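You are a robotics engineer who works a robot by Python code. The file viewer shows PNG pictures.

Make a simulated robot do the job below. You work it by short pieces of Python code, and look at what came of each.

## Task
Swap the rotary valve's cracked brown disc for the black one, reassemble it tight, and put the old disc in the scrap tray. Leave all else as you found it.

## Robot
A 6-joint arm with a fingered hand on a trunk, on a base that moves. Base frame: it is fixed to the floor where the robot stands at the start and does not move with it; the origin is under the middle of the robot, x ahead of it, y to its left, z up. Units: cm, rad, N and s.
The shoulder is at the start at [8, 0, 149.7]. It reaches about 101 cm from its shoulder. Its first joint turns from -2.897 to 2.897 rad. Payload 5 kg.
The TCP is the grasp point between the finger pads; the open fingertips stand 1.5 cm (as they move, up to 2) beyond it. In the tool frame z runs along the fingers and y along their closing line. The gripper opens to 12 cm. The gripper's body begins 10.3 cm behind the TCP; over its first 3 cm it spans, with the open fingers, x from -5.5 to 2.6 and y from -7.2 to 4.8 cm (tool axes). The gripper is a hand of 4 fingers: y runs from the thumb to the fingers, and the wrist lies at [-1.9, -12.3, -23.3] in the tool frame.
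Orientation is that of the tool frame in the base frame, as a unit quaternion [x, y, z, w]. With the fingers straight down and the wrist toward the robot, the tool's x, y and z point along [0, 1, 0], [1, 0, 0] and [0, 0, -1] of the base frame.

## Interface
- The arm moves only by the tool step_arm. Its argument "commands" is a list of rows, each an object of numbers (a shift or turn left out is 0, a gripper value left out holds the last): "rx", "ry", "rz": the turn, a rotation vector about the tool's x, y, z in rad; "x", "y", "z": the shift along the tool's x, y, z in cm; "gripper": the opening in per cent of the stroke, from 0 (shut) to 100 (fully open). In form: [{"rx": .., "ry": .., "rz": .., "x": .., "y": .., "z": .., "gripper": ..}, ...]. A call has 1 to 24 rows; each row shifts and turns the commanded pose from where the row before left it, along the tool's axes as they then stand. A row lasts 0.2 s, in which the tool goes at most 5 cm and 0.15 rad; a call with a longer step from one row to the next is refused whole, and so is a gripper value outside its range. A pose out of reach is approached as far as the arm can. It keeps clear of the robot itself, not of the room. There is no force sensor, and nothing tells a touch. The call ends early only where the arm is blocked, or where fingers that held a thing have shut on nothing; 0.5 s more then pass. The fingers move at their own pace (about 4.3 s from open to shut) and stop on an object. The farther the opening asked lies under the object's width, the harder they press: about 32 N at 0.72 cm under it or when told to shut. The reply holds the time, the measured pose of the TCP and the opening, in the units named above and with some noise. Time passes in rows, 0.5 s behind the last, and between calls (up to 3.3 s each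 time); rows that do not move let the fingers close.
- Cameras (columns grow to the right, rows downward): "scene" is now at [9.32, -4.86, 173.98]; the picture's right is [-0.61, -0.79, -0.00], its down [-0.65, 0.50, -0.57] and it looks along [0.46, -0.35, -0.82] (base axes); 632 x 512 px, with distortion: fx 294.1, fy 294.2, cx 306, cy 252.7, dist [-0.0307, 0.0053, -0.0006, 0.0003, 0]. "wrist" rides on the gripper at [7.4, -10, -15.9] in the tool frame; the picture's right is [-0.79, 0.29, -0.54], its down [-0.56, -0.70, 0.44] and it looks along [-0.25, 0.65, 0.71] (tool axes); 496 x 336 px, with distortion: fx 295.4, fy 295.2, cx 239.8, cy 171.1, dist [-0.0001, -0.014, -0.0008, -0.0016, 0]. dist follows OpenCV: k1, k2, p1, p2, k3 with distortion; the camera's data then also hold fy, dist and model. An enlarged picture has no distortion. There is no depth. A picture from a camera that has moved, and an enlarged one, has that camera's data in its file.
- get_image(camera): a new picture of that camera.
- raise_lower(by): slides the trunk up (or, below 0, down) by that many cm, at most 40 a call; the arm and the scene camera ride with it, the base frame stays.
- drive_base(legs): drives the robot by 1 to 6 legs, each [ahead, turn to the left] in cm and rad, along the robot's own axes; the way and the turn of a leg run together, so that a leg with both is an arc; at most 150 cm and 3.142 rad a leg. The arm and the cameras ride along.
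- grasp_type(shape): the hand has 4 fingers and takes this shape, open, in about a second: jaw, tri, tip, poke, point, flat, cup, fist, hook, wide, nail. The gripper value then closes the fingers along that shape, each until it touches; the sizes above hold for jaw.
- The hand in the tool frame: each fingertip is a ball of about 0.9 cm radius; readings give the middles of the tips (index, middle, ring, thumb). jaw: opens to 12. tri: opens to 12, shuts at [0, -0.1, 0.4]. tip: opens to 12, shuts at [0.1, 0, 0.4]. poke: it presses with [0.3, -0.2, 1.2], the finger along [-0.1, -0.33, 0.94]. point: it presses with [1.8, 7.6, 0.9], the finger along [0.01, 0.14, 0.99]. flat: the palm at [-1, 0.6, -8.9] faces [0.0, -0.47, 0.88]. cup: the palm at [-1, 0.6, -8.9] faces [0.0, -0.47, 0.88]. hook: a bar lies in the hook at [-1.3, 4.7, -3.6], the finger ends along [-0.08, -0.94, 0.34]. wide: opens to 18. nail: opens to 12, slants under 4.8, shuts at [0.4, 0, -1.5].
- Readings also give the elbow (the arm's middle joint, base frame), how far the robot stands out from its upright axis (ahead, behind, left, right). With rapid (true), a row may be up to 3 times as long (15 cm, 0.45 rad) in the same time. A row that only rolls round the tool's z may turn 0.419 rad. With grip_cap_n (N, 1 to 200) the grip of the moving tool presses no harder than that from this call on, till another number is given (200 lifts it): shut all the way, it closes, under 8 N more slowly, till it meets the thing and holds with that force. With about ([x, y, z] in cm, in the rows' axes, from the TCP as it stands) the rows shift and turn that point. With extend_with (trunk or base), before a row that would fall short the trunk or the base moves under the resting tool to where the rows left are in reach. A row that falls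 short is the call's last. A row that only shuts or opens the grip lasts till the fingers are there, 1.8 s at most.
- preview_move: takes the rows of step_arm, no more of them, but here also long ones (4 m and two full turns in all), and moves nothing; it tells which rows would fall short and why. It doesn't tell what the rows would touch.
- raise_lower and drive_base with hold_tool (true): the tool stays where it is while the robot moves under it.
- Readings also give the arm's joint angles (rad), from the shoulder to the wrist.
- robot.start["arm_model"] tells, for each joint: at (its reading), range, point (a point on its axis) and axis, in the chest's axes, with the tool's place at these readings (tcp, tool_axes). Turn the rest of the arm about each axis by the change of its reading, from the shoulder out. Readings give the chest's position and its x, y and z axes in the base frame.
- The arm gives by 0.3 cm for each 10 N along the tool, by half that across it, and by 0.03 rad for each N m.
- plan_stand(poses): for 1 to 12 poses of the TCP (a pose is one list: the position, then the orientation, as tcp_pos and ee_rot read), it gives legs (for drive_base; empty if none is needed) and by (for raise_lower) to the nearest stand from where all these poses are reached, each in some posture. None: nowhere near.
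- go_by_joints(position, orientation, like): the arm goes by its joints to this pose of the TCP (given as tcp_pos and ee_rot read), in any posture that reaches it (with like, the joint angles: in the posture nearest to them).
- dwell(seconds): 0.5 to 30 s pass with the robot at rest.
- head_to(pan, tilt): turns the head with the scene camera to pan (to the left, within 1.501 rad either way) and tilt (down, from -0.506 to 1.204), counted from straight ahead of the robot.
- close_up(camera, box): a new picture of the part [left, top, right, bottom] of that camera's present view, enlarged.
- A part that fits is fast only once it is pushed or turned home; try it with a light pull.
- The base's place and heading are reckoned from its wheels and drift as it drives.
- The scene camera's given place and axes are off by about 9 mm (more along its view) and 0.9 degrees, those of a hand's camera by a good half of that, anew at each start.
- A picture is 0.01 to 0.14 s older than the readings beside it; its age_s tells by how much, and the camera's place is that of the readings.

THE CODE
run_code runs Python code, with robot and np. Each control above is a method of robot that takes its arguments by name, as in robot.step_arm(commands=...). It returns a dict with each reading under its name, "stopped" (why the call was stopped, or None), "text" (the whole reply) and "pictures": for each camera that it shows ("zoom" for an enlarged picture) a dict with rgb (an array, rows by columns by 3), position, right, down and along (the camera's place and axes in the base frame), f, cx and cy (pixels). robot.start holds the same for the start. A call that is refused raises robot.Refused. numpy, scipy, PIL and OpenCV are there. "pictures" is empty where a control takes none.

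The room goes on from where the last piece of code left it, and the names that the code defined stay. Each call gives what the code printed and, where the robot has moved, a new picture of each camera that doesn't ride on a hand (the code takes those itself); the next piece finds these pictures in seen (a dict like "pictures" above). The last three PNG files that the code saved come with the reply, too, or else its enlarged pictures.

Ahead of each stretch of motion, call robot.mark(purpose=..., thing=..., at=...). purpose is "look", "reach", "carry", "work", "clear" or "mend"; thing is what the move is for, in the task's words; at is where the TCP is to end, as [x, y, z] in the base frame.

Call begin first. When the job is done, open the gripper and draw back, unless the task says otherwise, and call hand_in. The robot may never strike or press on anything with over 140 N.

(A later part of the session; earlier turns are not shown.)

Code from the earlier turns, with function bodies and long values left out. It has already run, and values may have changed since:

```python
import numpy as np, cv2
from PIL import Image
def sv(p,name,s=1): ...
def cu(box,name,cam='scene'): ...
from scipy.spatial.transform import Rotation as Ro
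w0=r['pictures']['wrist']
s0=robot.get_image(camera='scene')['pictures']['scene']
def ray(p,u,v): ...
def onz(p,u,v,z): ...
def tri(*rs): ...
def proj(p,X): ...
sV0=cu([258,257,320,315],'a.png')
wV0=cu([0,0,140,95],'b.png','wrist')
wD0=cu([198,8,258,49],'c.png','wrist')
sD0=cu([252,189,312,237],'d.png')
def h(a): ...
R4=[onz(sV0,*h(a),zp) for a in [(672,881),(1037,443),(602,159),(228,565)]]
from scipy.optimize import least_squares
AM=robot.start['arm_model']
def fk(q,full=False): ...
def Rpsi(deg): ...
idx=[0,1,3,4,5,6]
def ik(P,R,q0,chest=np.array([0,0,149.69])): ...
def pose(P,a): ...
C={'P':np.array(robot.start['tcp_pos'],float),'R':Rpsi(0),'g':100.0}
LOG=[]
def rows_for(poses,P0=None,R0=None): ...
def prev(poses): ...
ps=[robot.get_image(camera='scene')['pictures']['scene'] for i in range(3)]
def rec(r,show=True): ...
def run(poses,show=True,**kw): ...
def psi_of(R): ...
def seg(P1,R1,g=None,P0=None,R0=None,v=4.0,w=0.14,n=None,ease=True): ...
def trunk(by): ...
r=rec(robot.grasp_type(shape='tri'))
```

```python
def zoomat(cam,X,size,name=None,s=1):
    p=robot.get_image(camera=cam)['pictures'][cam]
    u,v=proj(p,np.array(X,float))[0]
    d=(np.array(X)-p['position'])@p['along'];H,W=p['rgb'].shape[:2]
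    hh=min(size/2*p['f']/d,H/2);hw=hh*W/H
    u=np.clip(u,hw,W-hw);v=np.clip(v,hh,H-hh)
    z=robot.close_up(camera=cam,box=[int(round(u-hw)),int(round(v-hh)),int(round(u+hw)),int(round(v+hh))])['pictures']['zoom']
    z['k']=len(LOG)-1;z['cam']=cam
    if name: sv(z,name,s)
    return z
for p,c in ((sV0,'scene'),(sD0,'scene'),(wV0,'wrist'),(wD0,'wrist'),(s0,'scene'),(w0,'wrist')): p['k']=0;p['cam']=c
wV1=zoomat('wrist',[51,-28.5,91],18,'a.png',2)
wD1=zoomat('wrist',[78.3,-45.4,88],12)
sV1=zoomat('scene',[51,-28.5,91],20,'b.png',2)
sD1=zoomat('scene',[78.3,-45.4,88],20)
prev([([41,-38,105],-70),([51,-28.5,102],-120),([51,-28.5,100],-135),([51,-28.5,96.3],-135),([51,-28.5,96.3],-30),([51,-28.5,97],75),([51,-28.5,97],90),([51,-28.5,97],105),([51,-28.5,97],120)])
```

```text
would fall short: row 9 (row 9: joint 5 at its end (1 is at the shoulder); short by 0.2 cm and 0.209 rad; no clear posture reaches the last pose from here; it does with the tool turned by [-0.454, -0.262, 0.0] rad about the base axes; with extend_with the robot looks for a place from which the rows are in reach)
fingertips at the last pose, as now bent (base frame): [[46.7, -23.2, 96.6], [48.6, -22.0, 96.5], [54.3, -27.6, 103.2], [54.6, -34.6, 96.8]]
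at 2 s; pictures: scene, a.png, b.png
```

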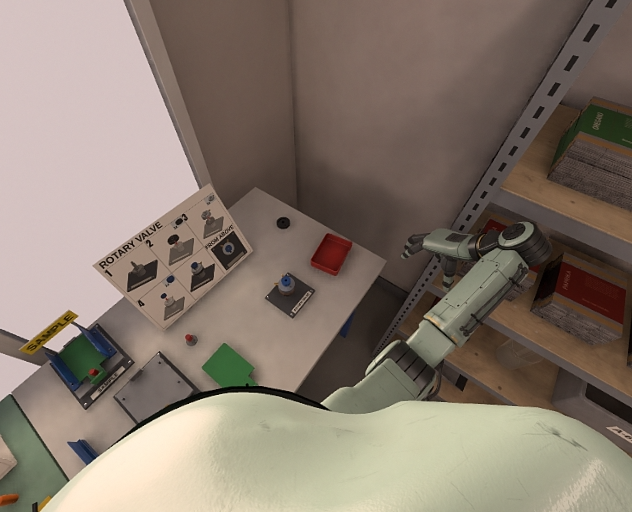

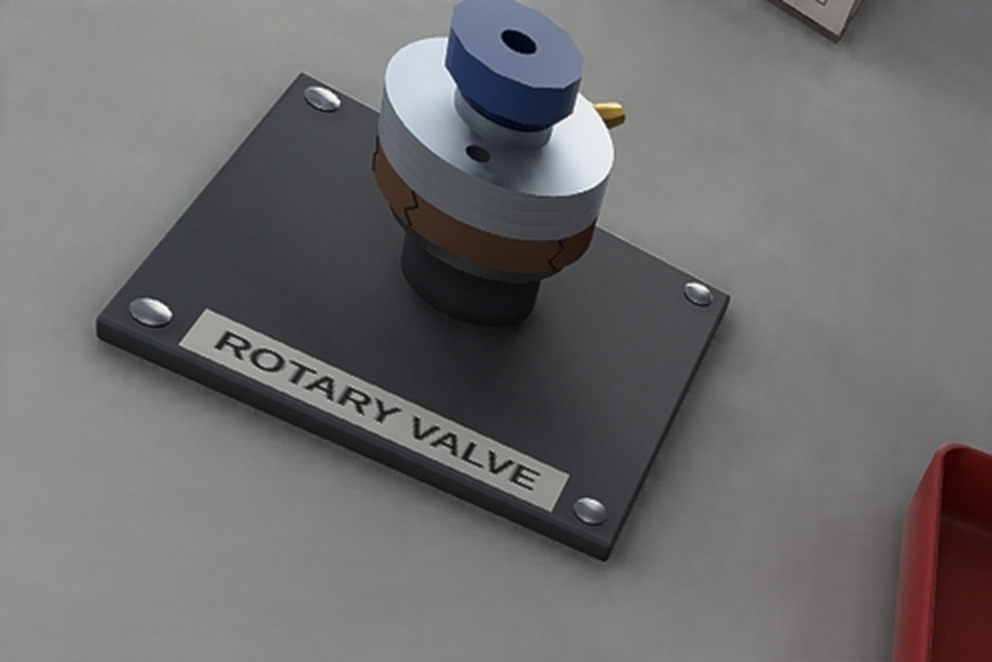

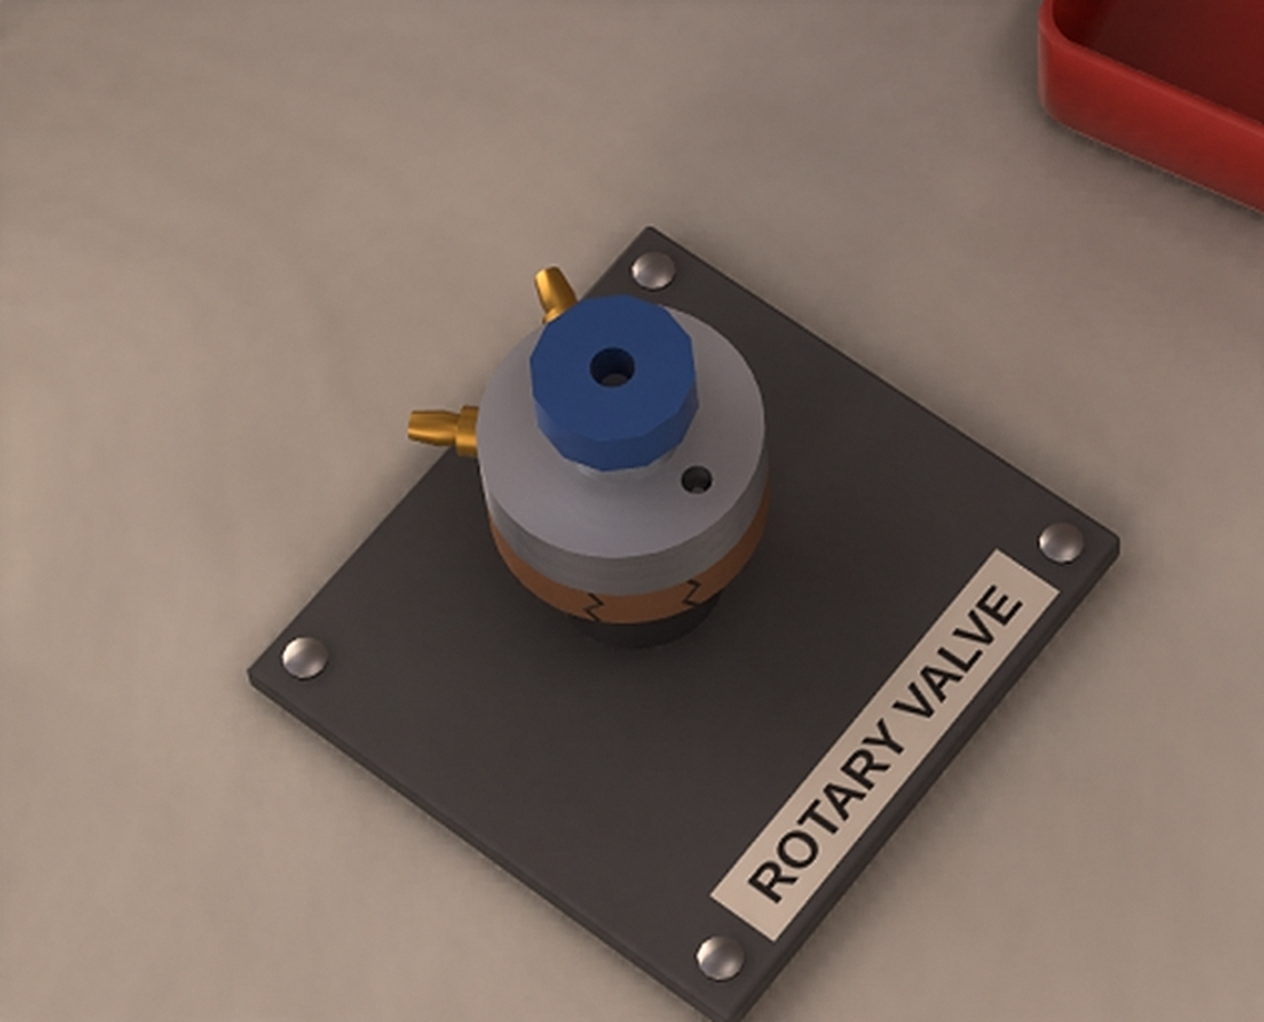

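```python
print(tri(ray(sV1,*h((612,367))),ray(wV1,*h((518,41)))),tri(ray(sV1,*h((696,479))),ray(wV1,*h((478,153)))))
L=LOG[0]
Rc0=L['R'].T@np.array([w0['right'],w0['down'],w0['along']]).T;tc0=L['R'].T@(w0['position']-L['P'])
L=LOG[-1];print(tc0,L['R'].T@(wV1['position']-L['P']));print(Rc0)
def wcam(P,a):
    R=Rpsi(a)@Rc0;return dict(position=np.array(P)+Rpsi(a)@tc0,right=R[:,0],down=R[:,1],along=R[:,2],f=295.4,cx=239.8,cy=171.1)
print(proj(wcam([46,-33,103.5],-55),np.array(R4+[[51,-28.5,96.3]])))
print(proj(wcam([51,-28.5,100],-135),np.array(R4+[[51,-28.5,96.3]])))
r=run(seg([46,-33,103.5],-55,g=55))
w2=r['pictures'].get('wrist') or robot.get_image(camera='wrist')['pictures']['wrist'];w2['k']=len(LOG)-1;w2['cam']='wrist';sv(w2,'a.png',2)
wV2=zoomat('wrist',[50.5,-28.7,90],16,'b.png',2)
```

```text
(array([ 51.219, -28.53 ,  95.86 ]), [np.float64(0.15567068522056396), np.float64(0.155670685220566)]) (array([ 49.385, -29.06 ,  93.564]), [np.float64(0.1369193094598904), np.float64(0.13691930945988504)])
[  7.388 -10.018 -15.835] [  7.337  -9.927 -16.014]
[[-0.789 -0.56  -0.251]
 [ 0.289 -0.7    0.653]
 [-0.541  0.443  0.715]]
[[ 91.016 352.622]
 [180.017 260.754]
 [116.897 188.076]
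 [  7.196 257.741]
 [119.09  225.258]]
[[246.018 279.999]
 [191.074 194.112]
 [100.001 241.438]
 [167.24  354.679]
 [215.337 247.304]]
t 4.7 stop None P [ 46.09 -32.78 103.62] err [0.09 0.22 0.12] rot err deg [-0.069  0.219  0.057] open 6.58
  tips [[1.14, 4.17, 0.54], [-1.15, 4.23, 0.47], [-3.4, -0.78, -6.45], [0.0, -4.3, 0.42]] chest [0.09, -0.06, 155.67]
at 5 s; pictures: scene, a.png, b.png
```

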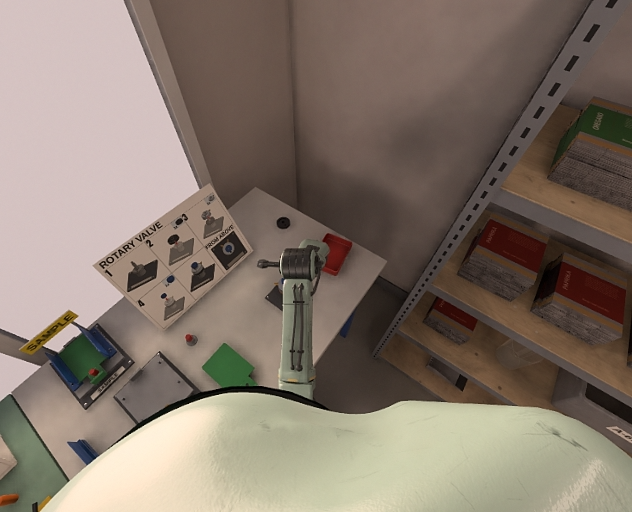

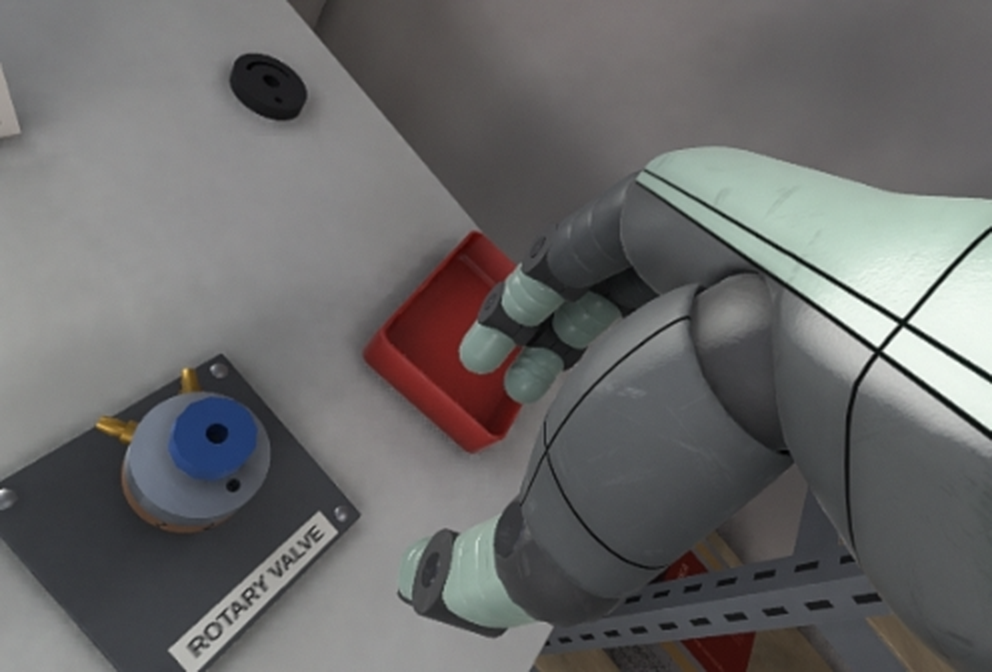

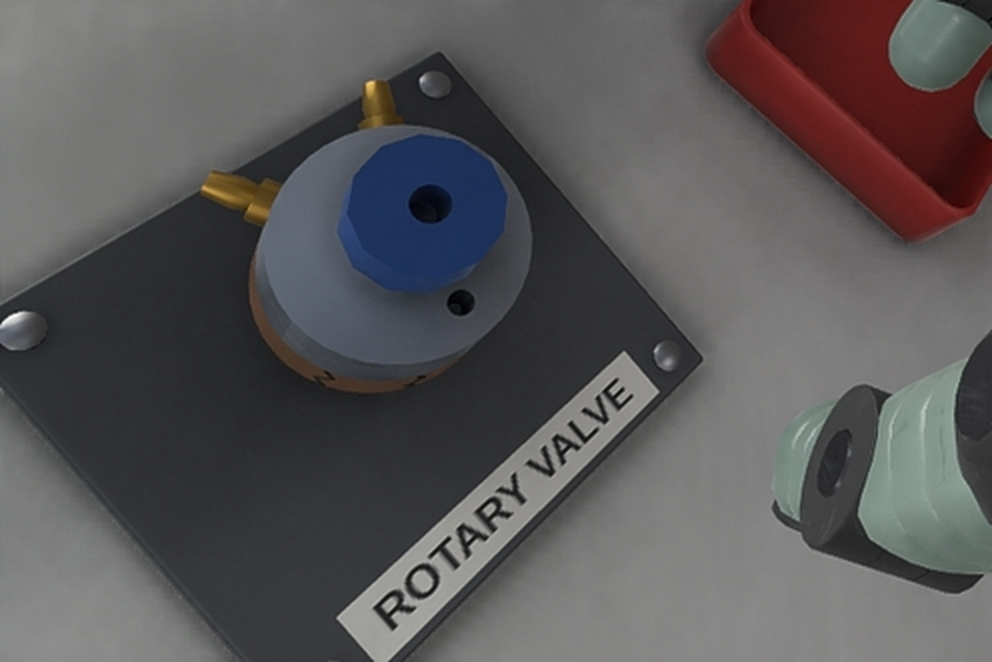

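```python
wN2=zoomat('wrist',[51.2,-28.5,94],8.5)
wD2=zoomat('wrist',[78.3,-45.4,87.5],9)
L=LOG[-1];wF2=zoomat('wrist',L['P']+L['R']@np.array([0,4.2,.5]),6)
print(L['R'].T@(wV2['position']-L['P']))
X,e=tri(ray(wV2,*h((430,203))),ray(wV1,*h((518,41))));print(X,e)
X,e=tri(ray(wV2,*h((430,203))),ray(wV1,*h((518,41))),ray(sV1,*h((612,367))));print(X,e)
r=run(seg([51.2,-28.6,99.5],-135,g=48))
w3=robot.get_image(camera='wrist')['pictures']['wrist'];w3['k']=len(LOG)-1;w3['cam']='wrist';sv(w3,'a.png',2)
wV3=zoomat('wrist',[50.5,-28.7,90],17,'b.png',2)
wN3=zoomat('wrist',[51.2,-28.5,94],8.5)
sV3=zoomat('scene',[51,-28.5,94],20,'c.png',2)
L=LOG[-1];wF3=zoomat('wrist',L['P']+L['R']@np.array([0,3.8,.5]),6);print(L['R'].T@(wV3['position']-L['P']))
```

```text
[  7.283 -10.014 -15.886]
[ 52.014 -28.152  95.19 ] [np.float64(0.1732001819408387), np.float64(0.1732001819408345)]
[ 51.771 -28.386  95.388] [np.float64(0.3618985724016788), np.float64(0.25354836029082956), np.float64(0.41849296801759084)]
t 7.4 stop None P [ 51.26 -28.71  99.5 ] err [ 0.06 -0.11  0.  ] rot err deg [-0.15  -0.062 -0.178] open 5.83
  tips [[1.09, 3.84, 0.5], [-1.16, 3.87, 0.41], [-3.4, -0.78, -6.45], [0.09, -3.88, 0.46]] chest [0.05, -0.06, 155.67]
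[  7.428 -10.026 -15.801]
at 7 s; pictures: scene, a.png, b.png, c.png
```

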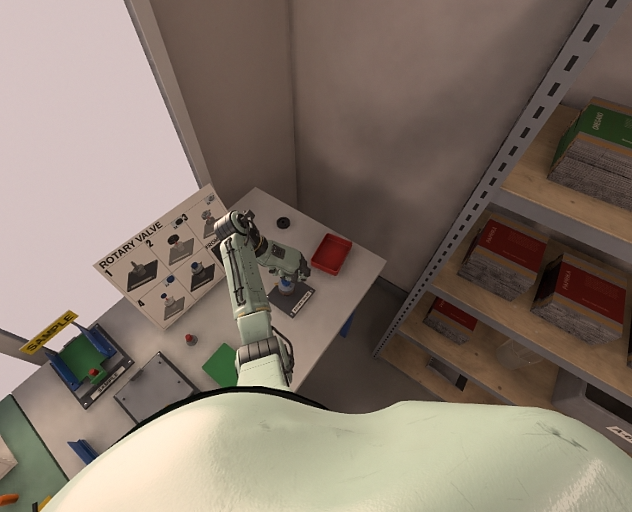

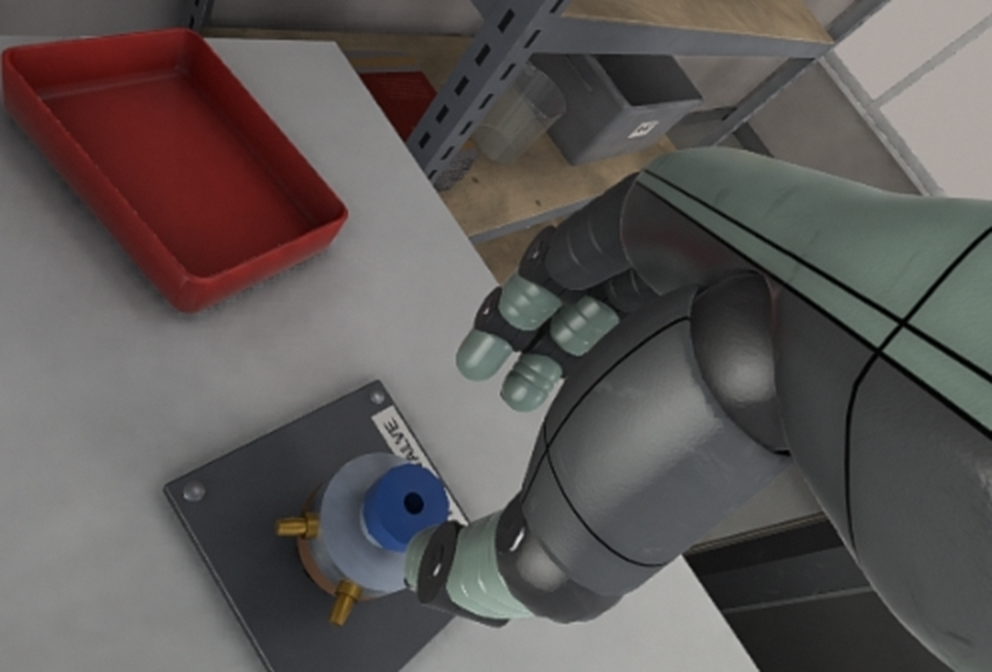

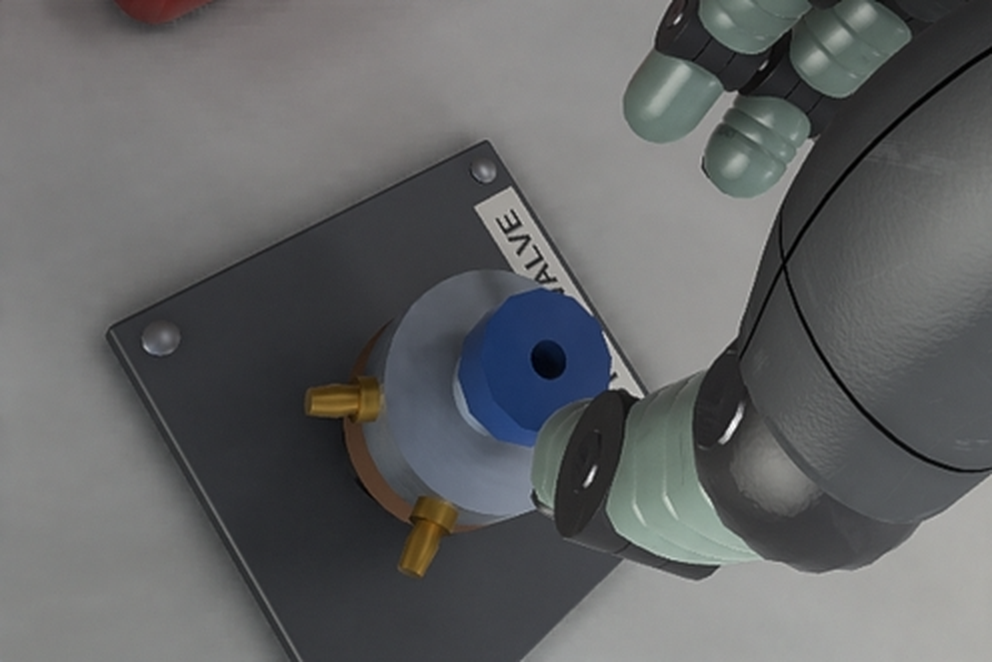

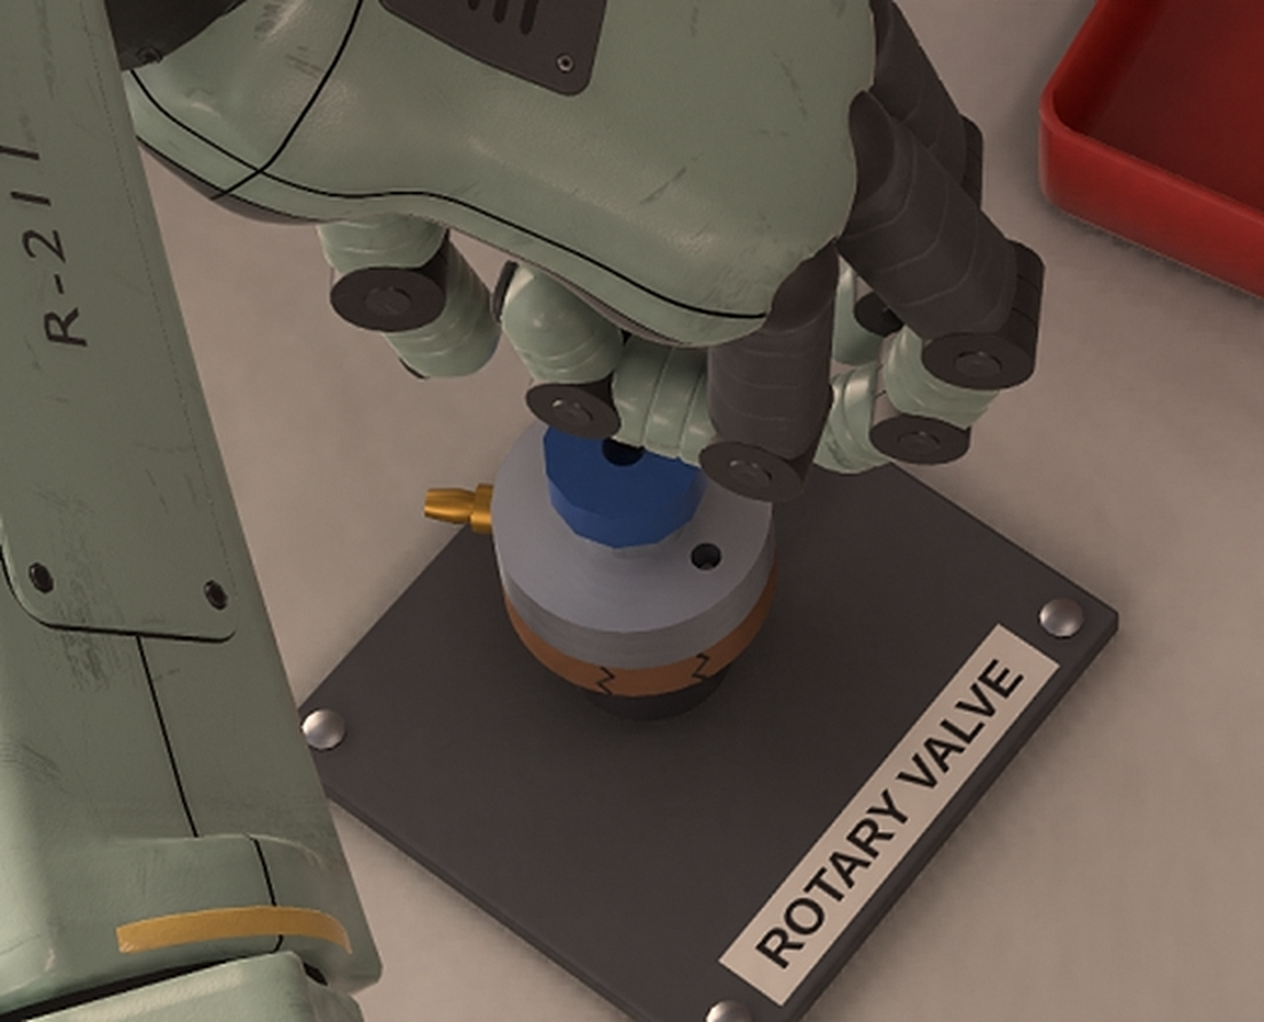

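```python
print(sV1['position'],sV3['position'],sV1['along'],sV3['along'])
def draw(p,pts_list,name,s=2,gam=1.0,closed=False):
    im=cv2.resize(p['rgb'],None,fx=s,fy=s,interpolation=cv2.INTER_CUBIC)
    if gam!=1: im=(255*(im/255.)**gam).astype(np.uint8)
    im=np.ascontiguousarray(im)
    cols=[(255,0,0),(0,255,0),(255,255,0),(0,255,255),(255,0,255),(255,128,0)]
    for i,pts in enumerate(pts_list):
        for u,v in np.atleast_2d(pts):
            if abs(u)<5000 and abs(v)<5000: cv2.circle(im,(int(round(((u+.5)*s-.5)*16)),int(round(((v+.5)*s-.5)*16))),16,cols[i%6],-1,cv2.LINE_AA,4)
    if name: Image.fromarray(im).save(name)
    return im
def ball(p,X,r,n=40):
    d=X-p['position'];D=np.linalg.norm(d);d=d/D;a=np.cross(d,[0,0,1.]);a/=np.linalg.norm(a);b=np.cross(d,a)
    t=np.linspace(0,2*np.pi,n,endpoint=False);rr=r*D/np.sqrt(D*D-r*r)
    return proj(p,X+rr*(np.outer(np.cos(t),a)+np.outer(np.sin(t),b)))
L=LOG[-1]
draw(wF3,[ball(wF3,L['P']+L['R']@t,.9) for t in L['tips'][:2]],'a.png')
Image.fromarray(np.vstack([draw(wD1,[],None,gam=.6),draw(wD2,[],None,gam=.6)])).save('b.png')
Image.fromarray(np.vstack([draw(wN2,[],None,gam=.8),draw(wN3,[],None,gam=.8)])).save('c.png')
print(wD1['rgb'].shape,wN2['rgb'].shape)
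```

```text
[  9.31  -4.86 179.92] [  9.3   -4.81 179.92] [ 0.456 -0.348 -0.819] [ 0.456 -0.348 -0.819]
(331, 496, 3) (331, 496, 3)
at 7 s; pictures: a.png, b.png, c.png
```

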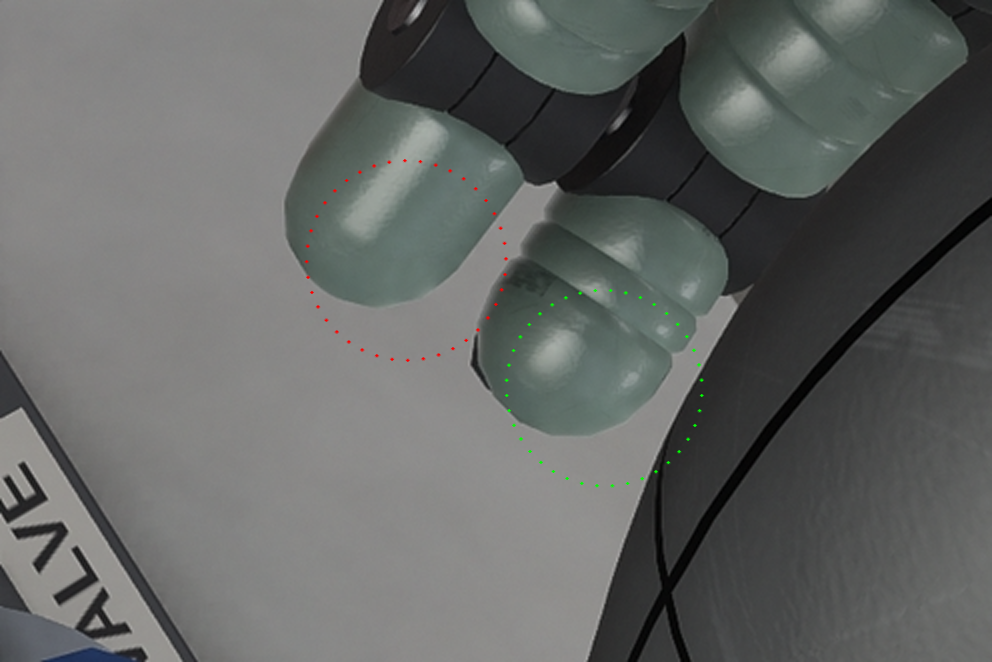

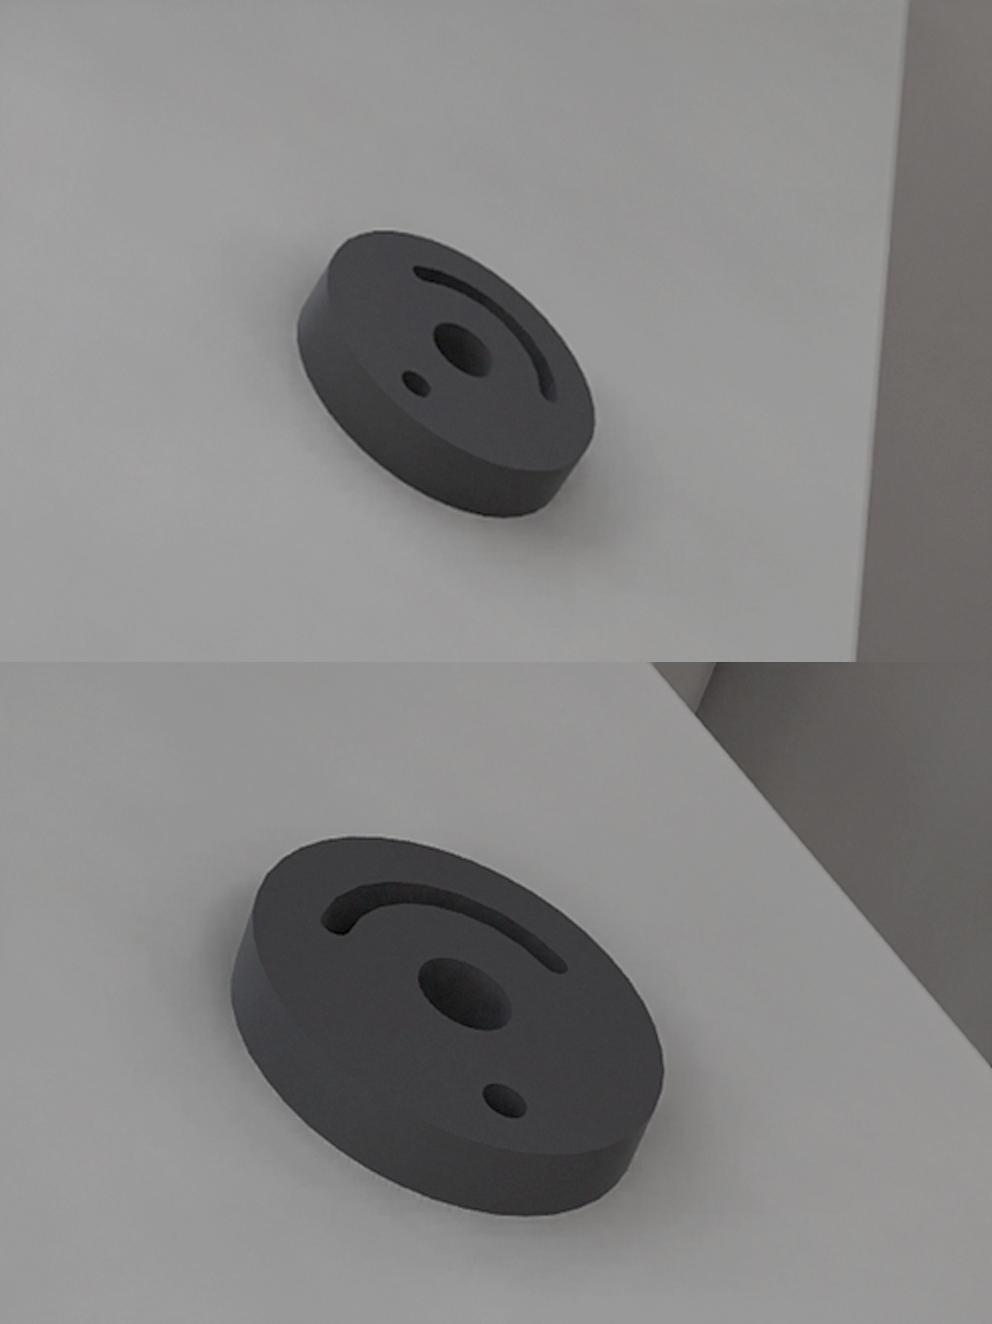

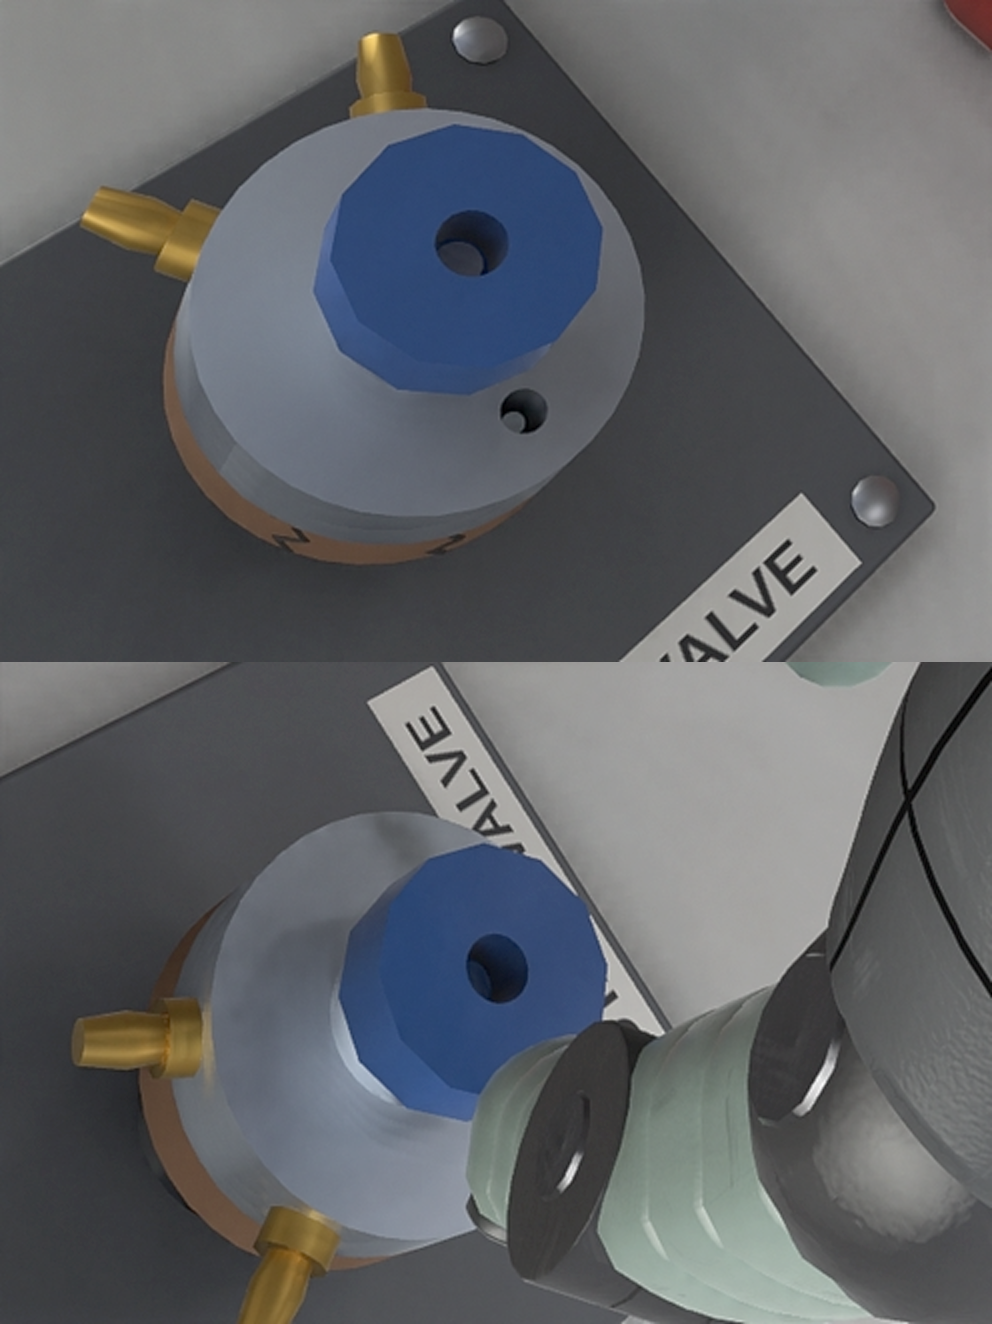

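```python
OBS=[]
def ob(p,s=2,**kw):
    for n,a in kw.items(): OBS.append((p,n,np.array(h(a) if s==2 else a,float)))
ob(sV0,rivFL=(672,881),rivFR=(1037,443),rivBR=(602,159),rivBL=(228,565),l1=(662,816),l2=(731,864),l3=(1036,495),l4=(969,451),nut=(556,245),cpin=(647,368))
ob(wV0,rivFL=(188,156),rivFR=(773,446),rivBR=(909,180),l1=(263,157),l2=(226,202),l3=(724,443),l4=(747,399))
ob(wV1,rivFL=(150,312),rivFR=(589,510),rivBR=(698,293),rivBL=(322,98),l1=(207,308),l2=(180,344),l3=(551,512),l4=(569,474),nut=(518,41),cpin=(478,153))
ob(sV1,rivFL=(719,958),rivFR=(1060,542),rivBR=(653,270),rivBL=(305,657),l1=(710,896),l2=(775,941),l3=(1059,591),l4=(997,549),nut=(612,367),cpin=(696,479))
ob(wV2,rivFR=(667,355),rivBR=(435,84),rivBL=(23,330),l1=(336,616),l3=(659,391),l4=(625,351),nut=(430,203),cpin=(460,302))
ob(wN2,rivBR=(480,39),rivFR=(875,500),l3=(862,562),l4=(802,493),nut=(471.5,243),cpin=(523.5,411))
ob(wV3,rivFR=(483,170),rivBR=(160,337),l3=(511,186),l4=(474,207),nut=(548,359))
ob(wN3,l3=(432,4),l4=(367,41),nut=(497,306))
ob(sD0,s=1,dc=(317,247),dp=(340,280.5));ob(wD0,s=1,dc=(263,152),dp=(234.5,171))
ob(wD1,dc=(463,350),dp=(416,384));ob(wD2,dc=(464.5,332),dp=(505,438.5))
FT=[(wF3,LOG[wF3['k']]['tips'][0],np.array(h((380,212)))),(wF3,LOG[wF3['k']]['tips'][1],np.array(h((575,340))))]
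def Rof(p):
    R=np.array([p['right'],p['down'],p['along']]).T;U,_,V=np.linalg.svd(R);return U@V
WP=[wV0,wV1,wV2,wV3]
def mount():
    global tcN,RcN
    tcN=np.mean([LOG[p['k']]['R'].T@(p['position']-LOG[p['k']]['P']) for p in WP],0)
    rs=Ro.from_matrix([LOG[p['k']]['R'].T@Rof(p) for p in WP]);RcN=rs.mean().as_matrix()
    return np.degrees((rs*rs.mean().inv()).as_rotvec())
print(mount(),tcN)
def corr(p,m,e=None):
    R=Rof(p);o=p['position']+R@m[:3];R=R@Ro.from_rotvec(m[3:]).as_matrix()
    if e is not None:
        piv=o+R[:,2]*(0 if p['cam']=='scene' else 5)
        Q=Ro.from_rotvec(e[3:]).as_matrix();o=piv+Q@(o-piv)+e[:3];R=Q@R
    q=dict(p);q.update(position=o,right=R[:,0],down=R[:,1],along=R[:,2]);return q
def toolcam(p,m):
    q=dict(p);q.update(position=tcN,right=RcN[:,0],down=RcN[:,1],along=RcN[:,2]);return corr(q,m)
BA={}
def bundle(useft=True,show=True,ftsig=.1):
    names=sorted({n for _,n,_ in OBS});keys=sorted({(p['cam'],p['k']) for p,_,_ in OBS})
    X0=[tri(*[ray(p,*uv) for p,m,uv in OBS if m==n])[0] for n in names]
    pics={id(p):p for p,_,_ in OBS}
    def un(x): return {'wrist':x[:6],'scene':x[6:12]},dict(zip(keys,x[12:12+6*len(keys)].reshape(-1,6))),dict(zip(names,x[12+6*len(keys):].reshape(-1,3)))
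    def f(x):
        m,e,X=un(x);res=[]
        cp={i:corr(p,m[p['cam']],e[(p['cam'],p['k'])]) for i,p in pics.items()}
        for p,n,uv in OBS: res.append((proj(cp[id(p)],X[n])[0]-uv)/(1.0 if n.startswith('riv') else .6))
        res.append(m['wrist']/np.r_[[.35]*3,[.006]*3]);res.append(m['scene']/np.r_[.6,.6,1,[.01]*3])
        for k in keys: res.append(e[k]/(np.r_[[.05]*3,[.0015]*3] if k[0]=='wrist' else np.r_[[.04]*3,[.0003]*3]))
        for g in (['l1','l2','l3','l4'],['rivFL','rivFR','rivBR','rivBL'],['dc','dp']):
            z=np.array([X[n][2] for n in g]);res.append((z-z.mean())/.01)
        if useft:
            for p,t,uv in FT: res.append((proj(toolcam(p,m['wrist']),t)[0]-uv)/(ftsig*p['f']/22))
        return np.concatenate(res)
    s=least_squares(f,np.r_[np.zeros(12+6*len(keys)),np.ravel(X0)],x_scale='jac')
    m,e,X=un(s.x);sd=un(np.sqrt(np.diag(np.linalg.inv(s.jac.T@s.jac))))
    BA.update(m=m,e=e,X=X)
    if show:
        print('cost',2*s.cost,'dof',len(s.fun)-len(s.x),'max',np.abs(s.fun).max())
        for c in m: print(c,m[c][:3],np.degrees(m[c][3:]),'sd',sd[0][c][:3],np.degrees(sd[0][c][3:]))
        for k in keys: print(k,e[k][:3],np.degrees(e[k][3:]))
        for n in names: print(n,X[n],sd[2][n])
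bundle(False);print([proj(toolcam(p,BA['m']['wrist']),t)[0]-uv for p,t,uv in FT],wF3['f']/22);bundle(True)
```

```text
[[-0.079  0.049  0.02 ]
 [ 0.071  0.039  0.024]
 [ 0.038 -0.04   0.051]
 [-0.031 -0.048 -0.095]] [  7.359  -9.996 -15.884]
cost 25.95907556963934 dof 108 max 1.4083616688942044
wrist [ 0.217  0.493 -0.072] [ 0.275 -0.067  0.207] sd [0.192 0.169 0.246] [0.114 0.108 0.132]
scene [-0.054 -0.766  0.997] [-0.692 -0.249  0.484] sd [0.242 0.275 0.377] [0.13  0.141 0.154]
('scene', 0) [0.006 0.005 0.001] [ 0.002 -0.001  0.001]
('scene', 2) [-0.003 -0.007 -0.   ] [-0.002  0.001 -0.002]
('wrist', 0) [ 0.02  -0.004  0.002] [ 0.026  0.026 -0.065]
('wrist', 2) [-0.03  -0.001 -0.007] [-0.02   0.013  0.035]
('wrist', 3) [ 0.009 -0.003 -0.021] [-0.019 -0.026  0.006]
('wrist', 4) [-0.004  0.01   0.025] [-0.019  0.016  0.027]
cpin [ 49.92  -28.759  92.838] [0.07  0.079 0.346]
dc [ 78.536 -45.293  87.179] [0.142 0.098 0.369]
dp [ 76.66  -45.029  87.181] [0.134 0.094 0.368]
l1 [ 45.118 -25.225  86.864] [0.083 0.087 0.353]
l2 [ 43.584 -25.666  86.864] [0.083 0.086 0.353]
l3 [ 46.089 -34.673  86.864] [0.063 0.063 0.353]
l4 [ 47.607 -34.243  86.865] [0.063 0.064 0.353]
nut [ 51.74  -28.261  95.235] [0.069 0.08  0.342]
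rivBL [ 54.213 -21.782  86.91 ] [0.091 0.105 0.356]
rivBR [ 57.175 -32.527  86.911] [0.072 0.078 0.356]
rivFL [ 43.945 -24.609  86.909] [0.086 0.09  0.356]
rivFR [ 46.913 -35.349  86.91 ] [0.063 0.063 0.356]
[array([-3.157,  2.119]), array([-1.523,  1.752])] 56.08181818181818
cost 26.05920662798475 dof 112 max 1.5022472547110974
wrist [ 0.178  0.526 -0.033] [ 0.273 -0.067  0.205] sd [0.076 0.078 0.154] [0.11  0.107 0.125]
scene [-0.055 -0.729  1.026] [-0.694 -0.25   0.483] sd [0.237 0.22  0.32 ] [0.13  0.137 0.145]
('scene', 0) [0.006 0.005 0.001] [ 0.002 -0.001  0.001]
('scene', 2) [-0.003 -0.007 -0.   ] [-0.002  0.001 -0.002]
('wrist', 0) [ 0.019 -0.004  0.002] [ 0.025  0.026 -0.065]
('wrist', 2) [-0.03  -0.001 -0.007] [-0.02   0.012  0.035]
('wrist', 3) [ 0.012 -0.003 -0.021] [-0.018 -0.027  0.008]
('wrist', 4) [-0.006  0.011  0.025] [-0.018  0.018  0.026]
cpin [ 49.919 -28.753  92.767] [0.065 0.072 0.124]
dc [ 78.544 -45.291  87.104] [0.137 0.092 0.156]
dp [ 76.668 -45.027  87.107] [0.13  0.088 0.155]
l1 [ 45.117 -25.218  86.79 ] [0.075 0.08  0.126]
l2 [ 43.582 -25.659  86.791] [0.074 0.08  0.126]
l3 [ 46.087 -34.669  86.79 ] [0.058 0.06  0.126]
l4 [ 47.606 -34.239  86.791] [0.058 0.06  0.126]
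nut [ 51.74  -28.255  95.164] [0.065 0.072 0.117]
rivBL [ 54.214 -21.774  86.836] [0.085 0.094 0.131]
rivBR [ 57.177 -32.522  86.837] [0.07  0.071 0.131]
rivFL [ 43.943 -24.602  86.835] [0.078 0.084 0.13 ]
rivFR [ 46.912 -35.345  86.836] [0.059 0.06  0.13 ]
at 7 s; pictures: none, as the robot has not moved
```

```python
def cal(p):
    return corr(p,BA['m'][p['cam']],BA['e'].get((p['cam'],p['k'])))
def circ(c,r,z,n=60,a0=0):
    t=np.radians(a0)+np.linspace(0,2*np.pi,n,endpoint=False);return np.c_[c[0]+r*np.cos(t),c[1]+r*np.sin(t),np.full(n,z)]
X=BA['X'];V=X['nut'][:2].copy();D=X['dc'][:2].copy()
def pol(p,uv,z,c): 
    q=onz(cal(p),*h(uv),z)[:2]-c;return round(np.hypot(*q),3),round(np.degrees(np.arctan2(q[1],q[0])),1)
print('nut verts',[pol(wN2,a,X['nut'][2],V) for a in [(457,125),(521,132),(574,171),(602,231),(590,295),(540,348),(471,369),(403,357),(352,316),(330,259),(341,199),(389,149)]])
print('cover',[pol(wN2,a,X['cpin'][2],V) for a in [(645,300),(420,516),(190,310),(420,109)]])
print('disc',[pol(wD2,a,X['dc'][2],D) for a in [(360,174),(663,405),(560,493),(252,255)]],[pol(wD2,a,X['dc'][2],D) for a in [(418,315),(511,350),(445,296),(486,368)]],[pol(wD2,a,X['dc'][2],X['dp'][:2]) for a in [(483,431),(527,446)]])
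def zat(p,uv,r,c):
    o,d=ray(cal(p),*h(uv));a=d[:2]@d[:2];b=2*d[:2]@(o[:2]-c);cc=(o[:2]-c)@(o[:2]-c)-r*r
    t=(-b-np.sqrt(b*b-4*a*cc))/2/a;return round((o+t*d)[2],3)
v=X['cpin'][:2]-V;print('pin valve',np.hypot(*v),np.degrees(np.arctan2(v[1],v[0]))%360)
v=X['dp'][:2]-D;print('pin disc',np.hypot(*v),np.degrees(np.arctan2(v[1],v[0]))%360)
v=X['l2']-X['l3'];print('plate',np.degrees(np.arctan2(v[1],v[0]))+90)
print('disc bottom',zat(wD2,(400,519),2.8,D),zat(wD1,(400,484),2.8,D))
print('nut bottom',zat(wV1,(500,119),1.54,V),zat(wN3,(343,330),1.54,V))
print('cover bottom',zat(wV1,(470,229),2.8,V),zat(sV0,(585,492),2.8,V),'brown bottom',zat(wV1,(465,263),2.8,V),zat(sV0,(585,524),2.8,V))
mod=[circ(V,1.56,95.16),circ(V,1.56,94.06),circ(V,2.8,92.77),circ(V,2.8,91.17),circ(V,2.8,89.97),circ(V,1.2,93.46)]
Image.fromarray(np.vstack([draw(p,[proj(cal(p),m) for m in mod],None,gam=.8) for p in (wV1,wN3)])).save('a.png')
draw(wD2,[proj(cal(wD2),m) for m in [circ(D,2.8,87.105),circ(D,2.8,85.9)]],'b.png',gam=.6);
```

```text
nut verts [(np.float64(1.577), np.float64(-16.1)), (np.float64(1.62), np.float64(-44.0)), (np.float64(1.59), np.float64(-73.9)), (np.float64(1.586), np.float64(-106.0)), (np.float64(1.563), np.float64(-138.1)), (np.float64(1.568), np.float64(-171.9)), (np.float64(1.592), np.float64(157.7)), (np.float64(1.611), np.float64(129.8)), (np.float64(1.601), np.float64(102.5)), (np.float64(1.584), np.float64(75.4)), (np.float64(1.57), np.float64(47.4)), (np.float64(1.542), np.float64(15.9))]
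cover [(np.float64(2.798), np.float64(-112.0)), (np.float64(2.789), np.float64(155.7)), (np.float64(2.774), np.float64(68.9)), (np.float64(2.784), np.float64(-18.9))]
disc [(np.float64(2.791), np.float64(6.5)), (np.float64(2.774), np.float64(-114.9)), (np.float64(2.804), np.float64(-177.3)), (np.float64(2.789), np.float64(65.7))] [(np.float64(0.631), np.float64(65.8)), (np.float64(0.63), np.float64(-116.9)), (np.float64(0.632), np.float64(1.0)), (np.float64(0.632), np.float64(-177.6))] [(np.float64(0.292), np.float64(64.7)), (np.float64(0.302), np.float64(-112.4))]
pin valve 1.8875219022160767 195.28853869520992
pin disc 1.8943011466988786 171.9783265309676
plate 195.54033473356034
disc bottom 85.998 85.856
nut bottom 93.828 94.029
cover bottom 91.038 91.146 brown bottom 89.831 89.933
at 7 s; pictures: a.png, b.png
```

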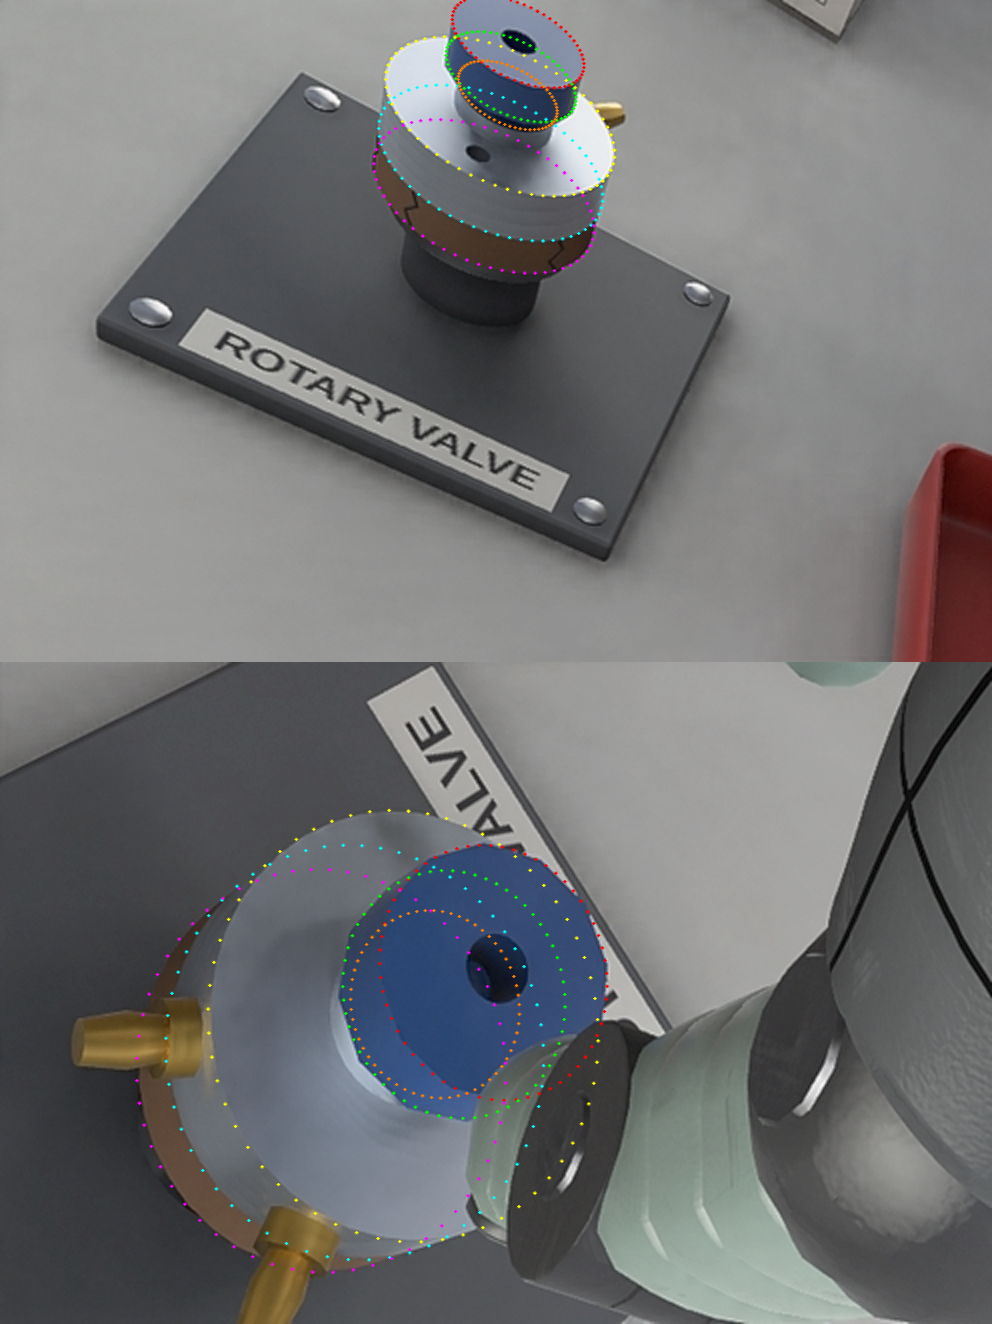

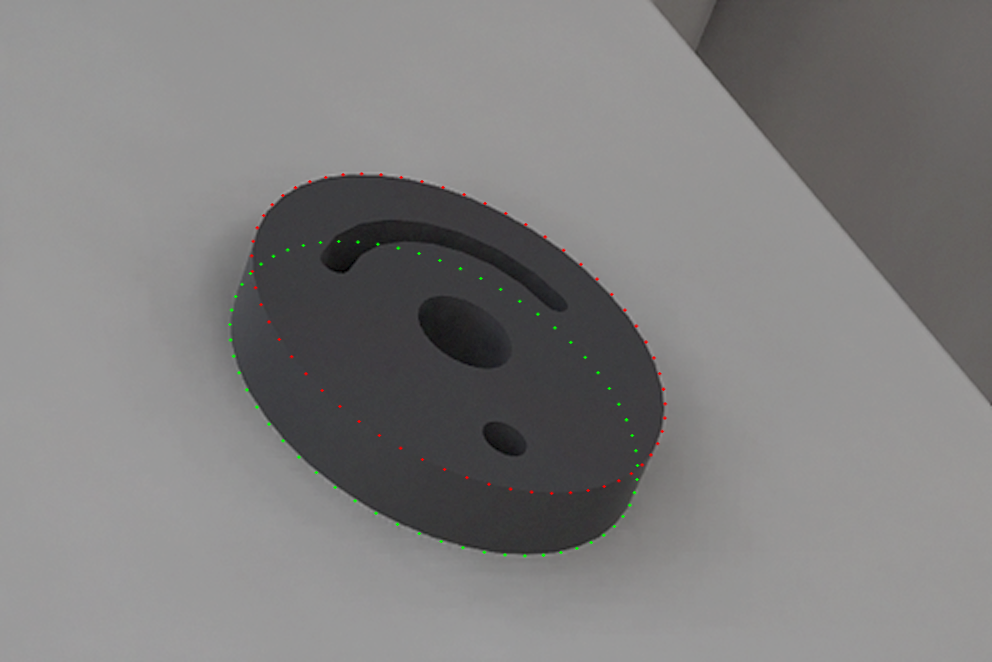

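```python
def tcp_for(c,z,a,off): 
    P=np.r_[c[0],c[1],0]-Rpsi(a)@np.array([off[0],off[1],0]);P[2]=z;return P
offN=np.array([0,.14])
P=tcp_for(V,95.12,-120,offN)
robot.mark(purpose='reach',thing='blue nut of the rotary valve',at=P.tolist())
r=run(seg(P,-120,g=38,v=1.5))
wN4=zoomat('wrist',[*V,94],9,'a.png',2)
sN4=zoomat('scene',[*V,94],16)
mod=[circ(V,1.6,95.16,12,15.5),circ(V,2.8,92.77)]
Image.fromarray(draw(wN4,[proj(cal(wN4),m) for m in mod],None,gam=.8)).save('a.png')
draw(sN4,[proj(cal(sN4),m) for m in mod],'b.png',gam=.8);
```

```text
t 8.7 stop None P [ 51.75 -28.21  95.13] err [-0.06  -0.076  0.01 ] rot err deg [-0.051  0.251  0.093] open 4.68
  tips [[1.1, 3.0, 0.48], [-1.07, 3.18, 0.39], [-3.4, -0.78, -6.45], [0.03, -3.31, 0.29]] chest [0.07, -0.08, 155.67]
at 9 s; pictures: scene, a.png, b.png
```

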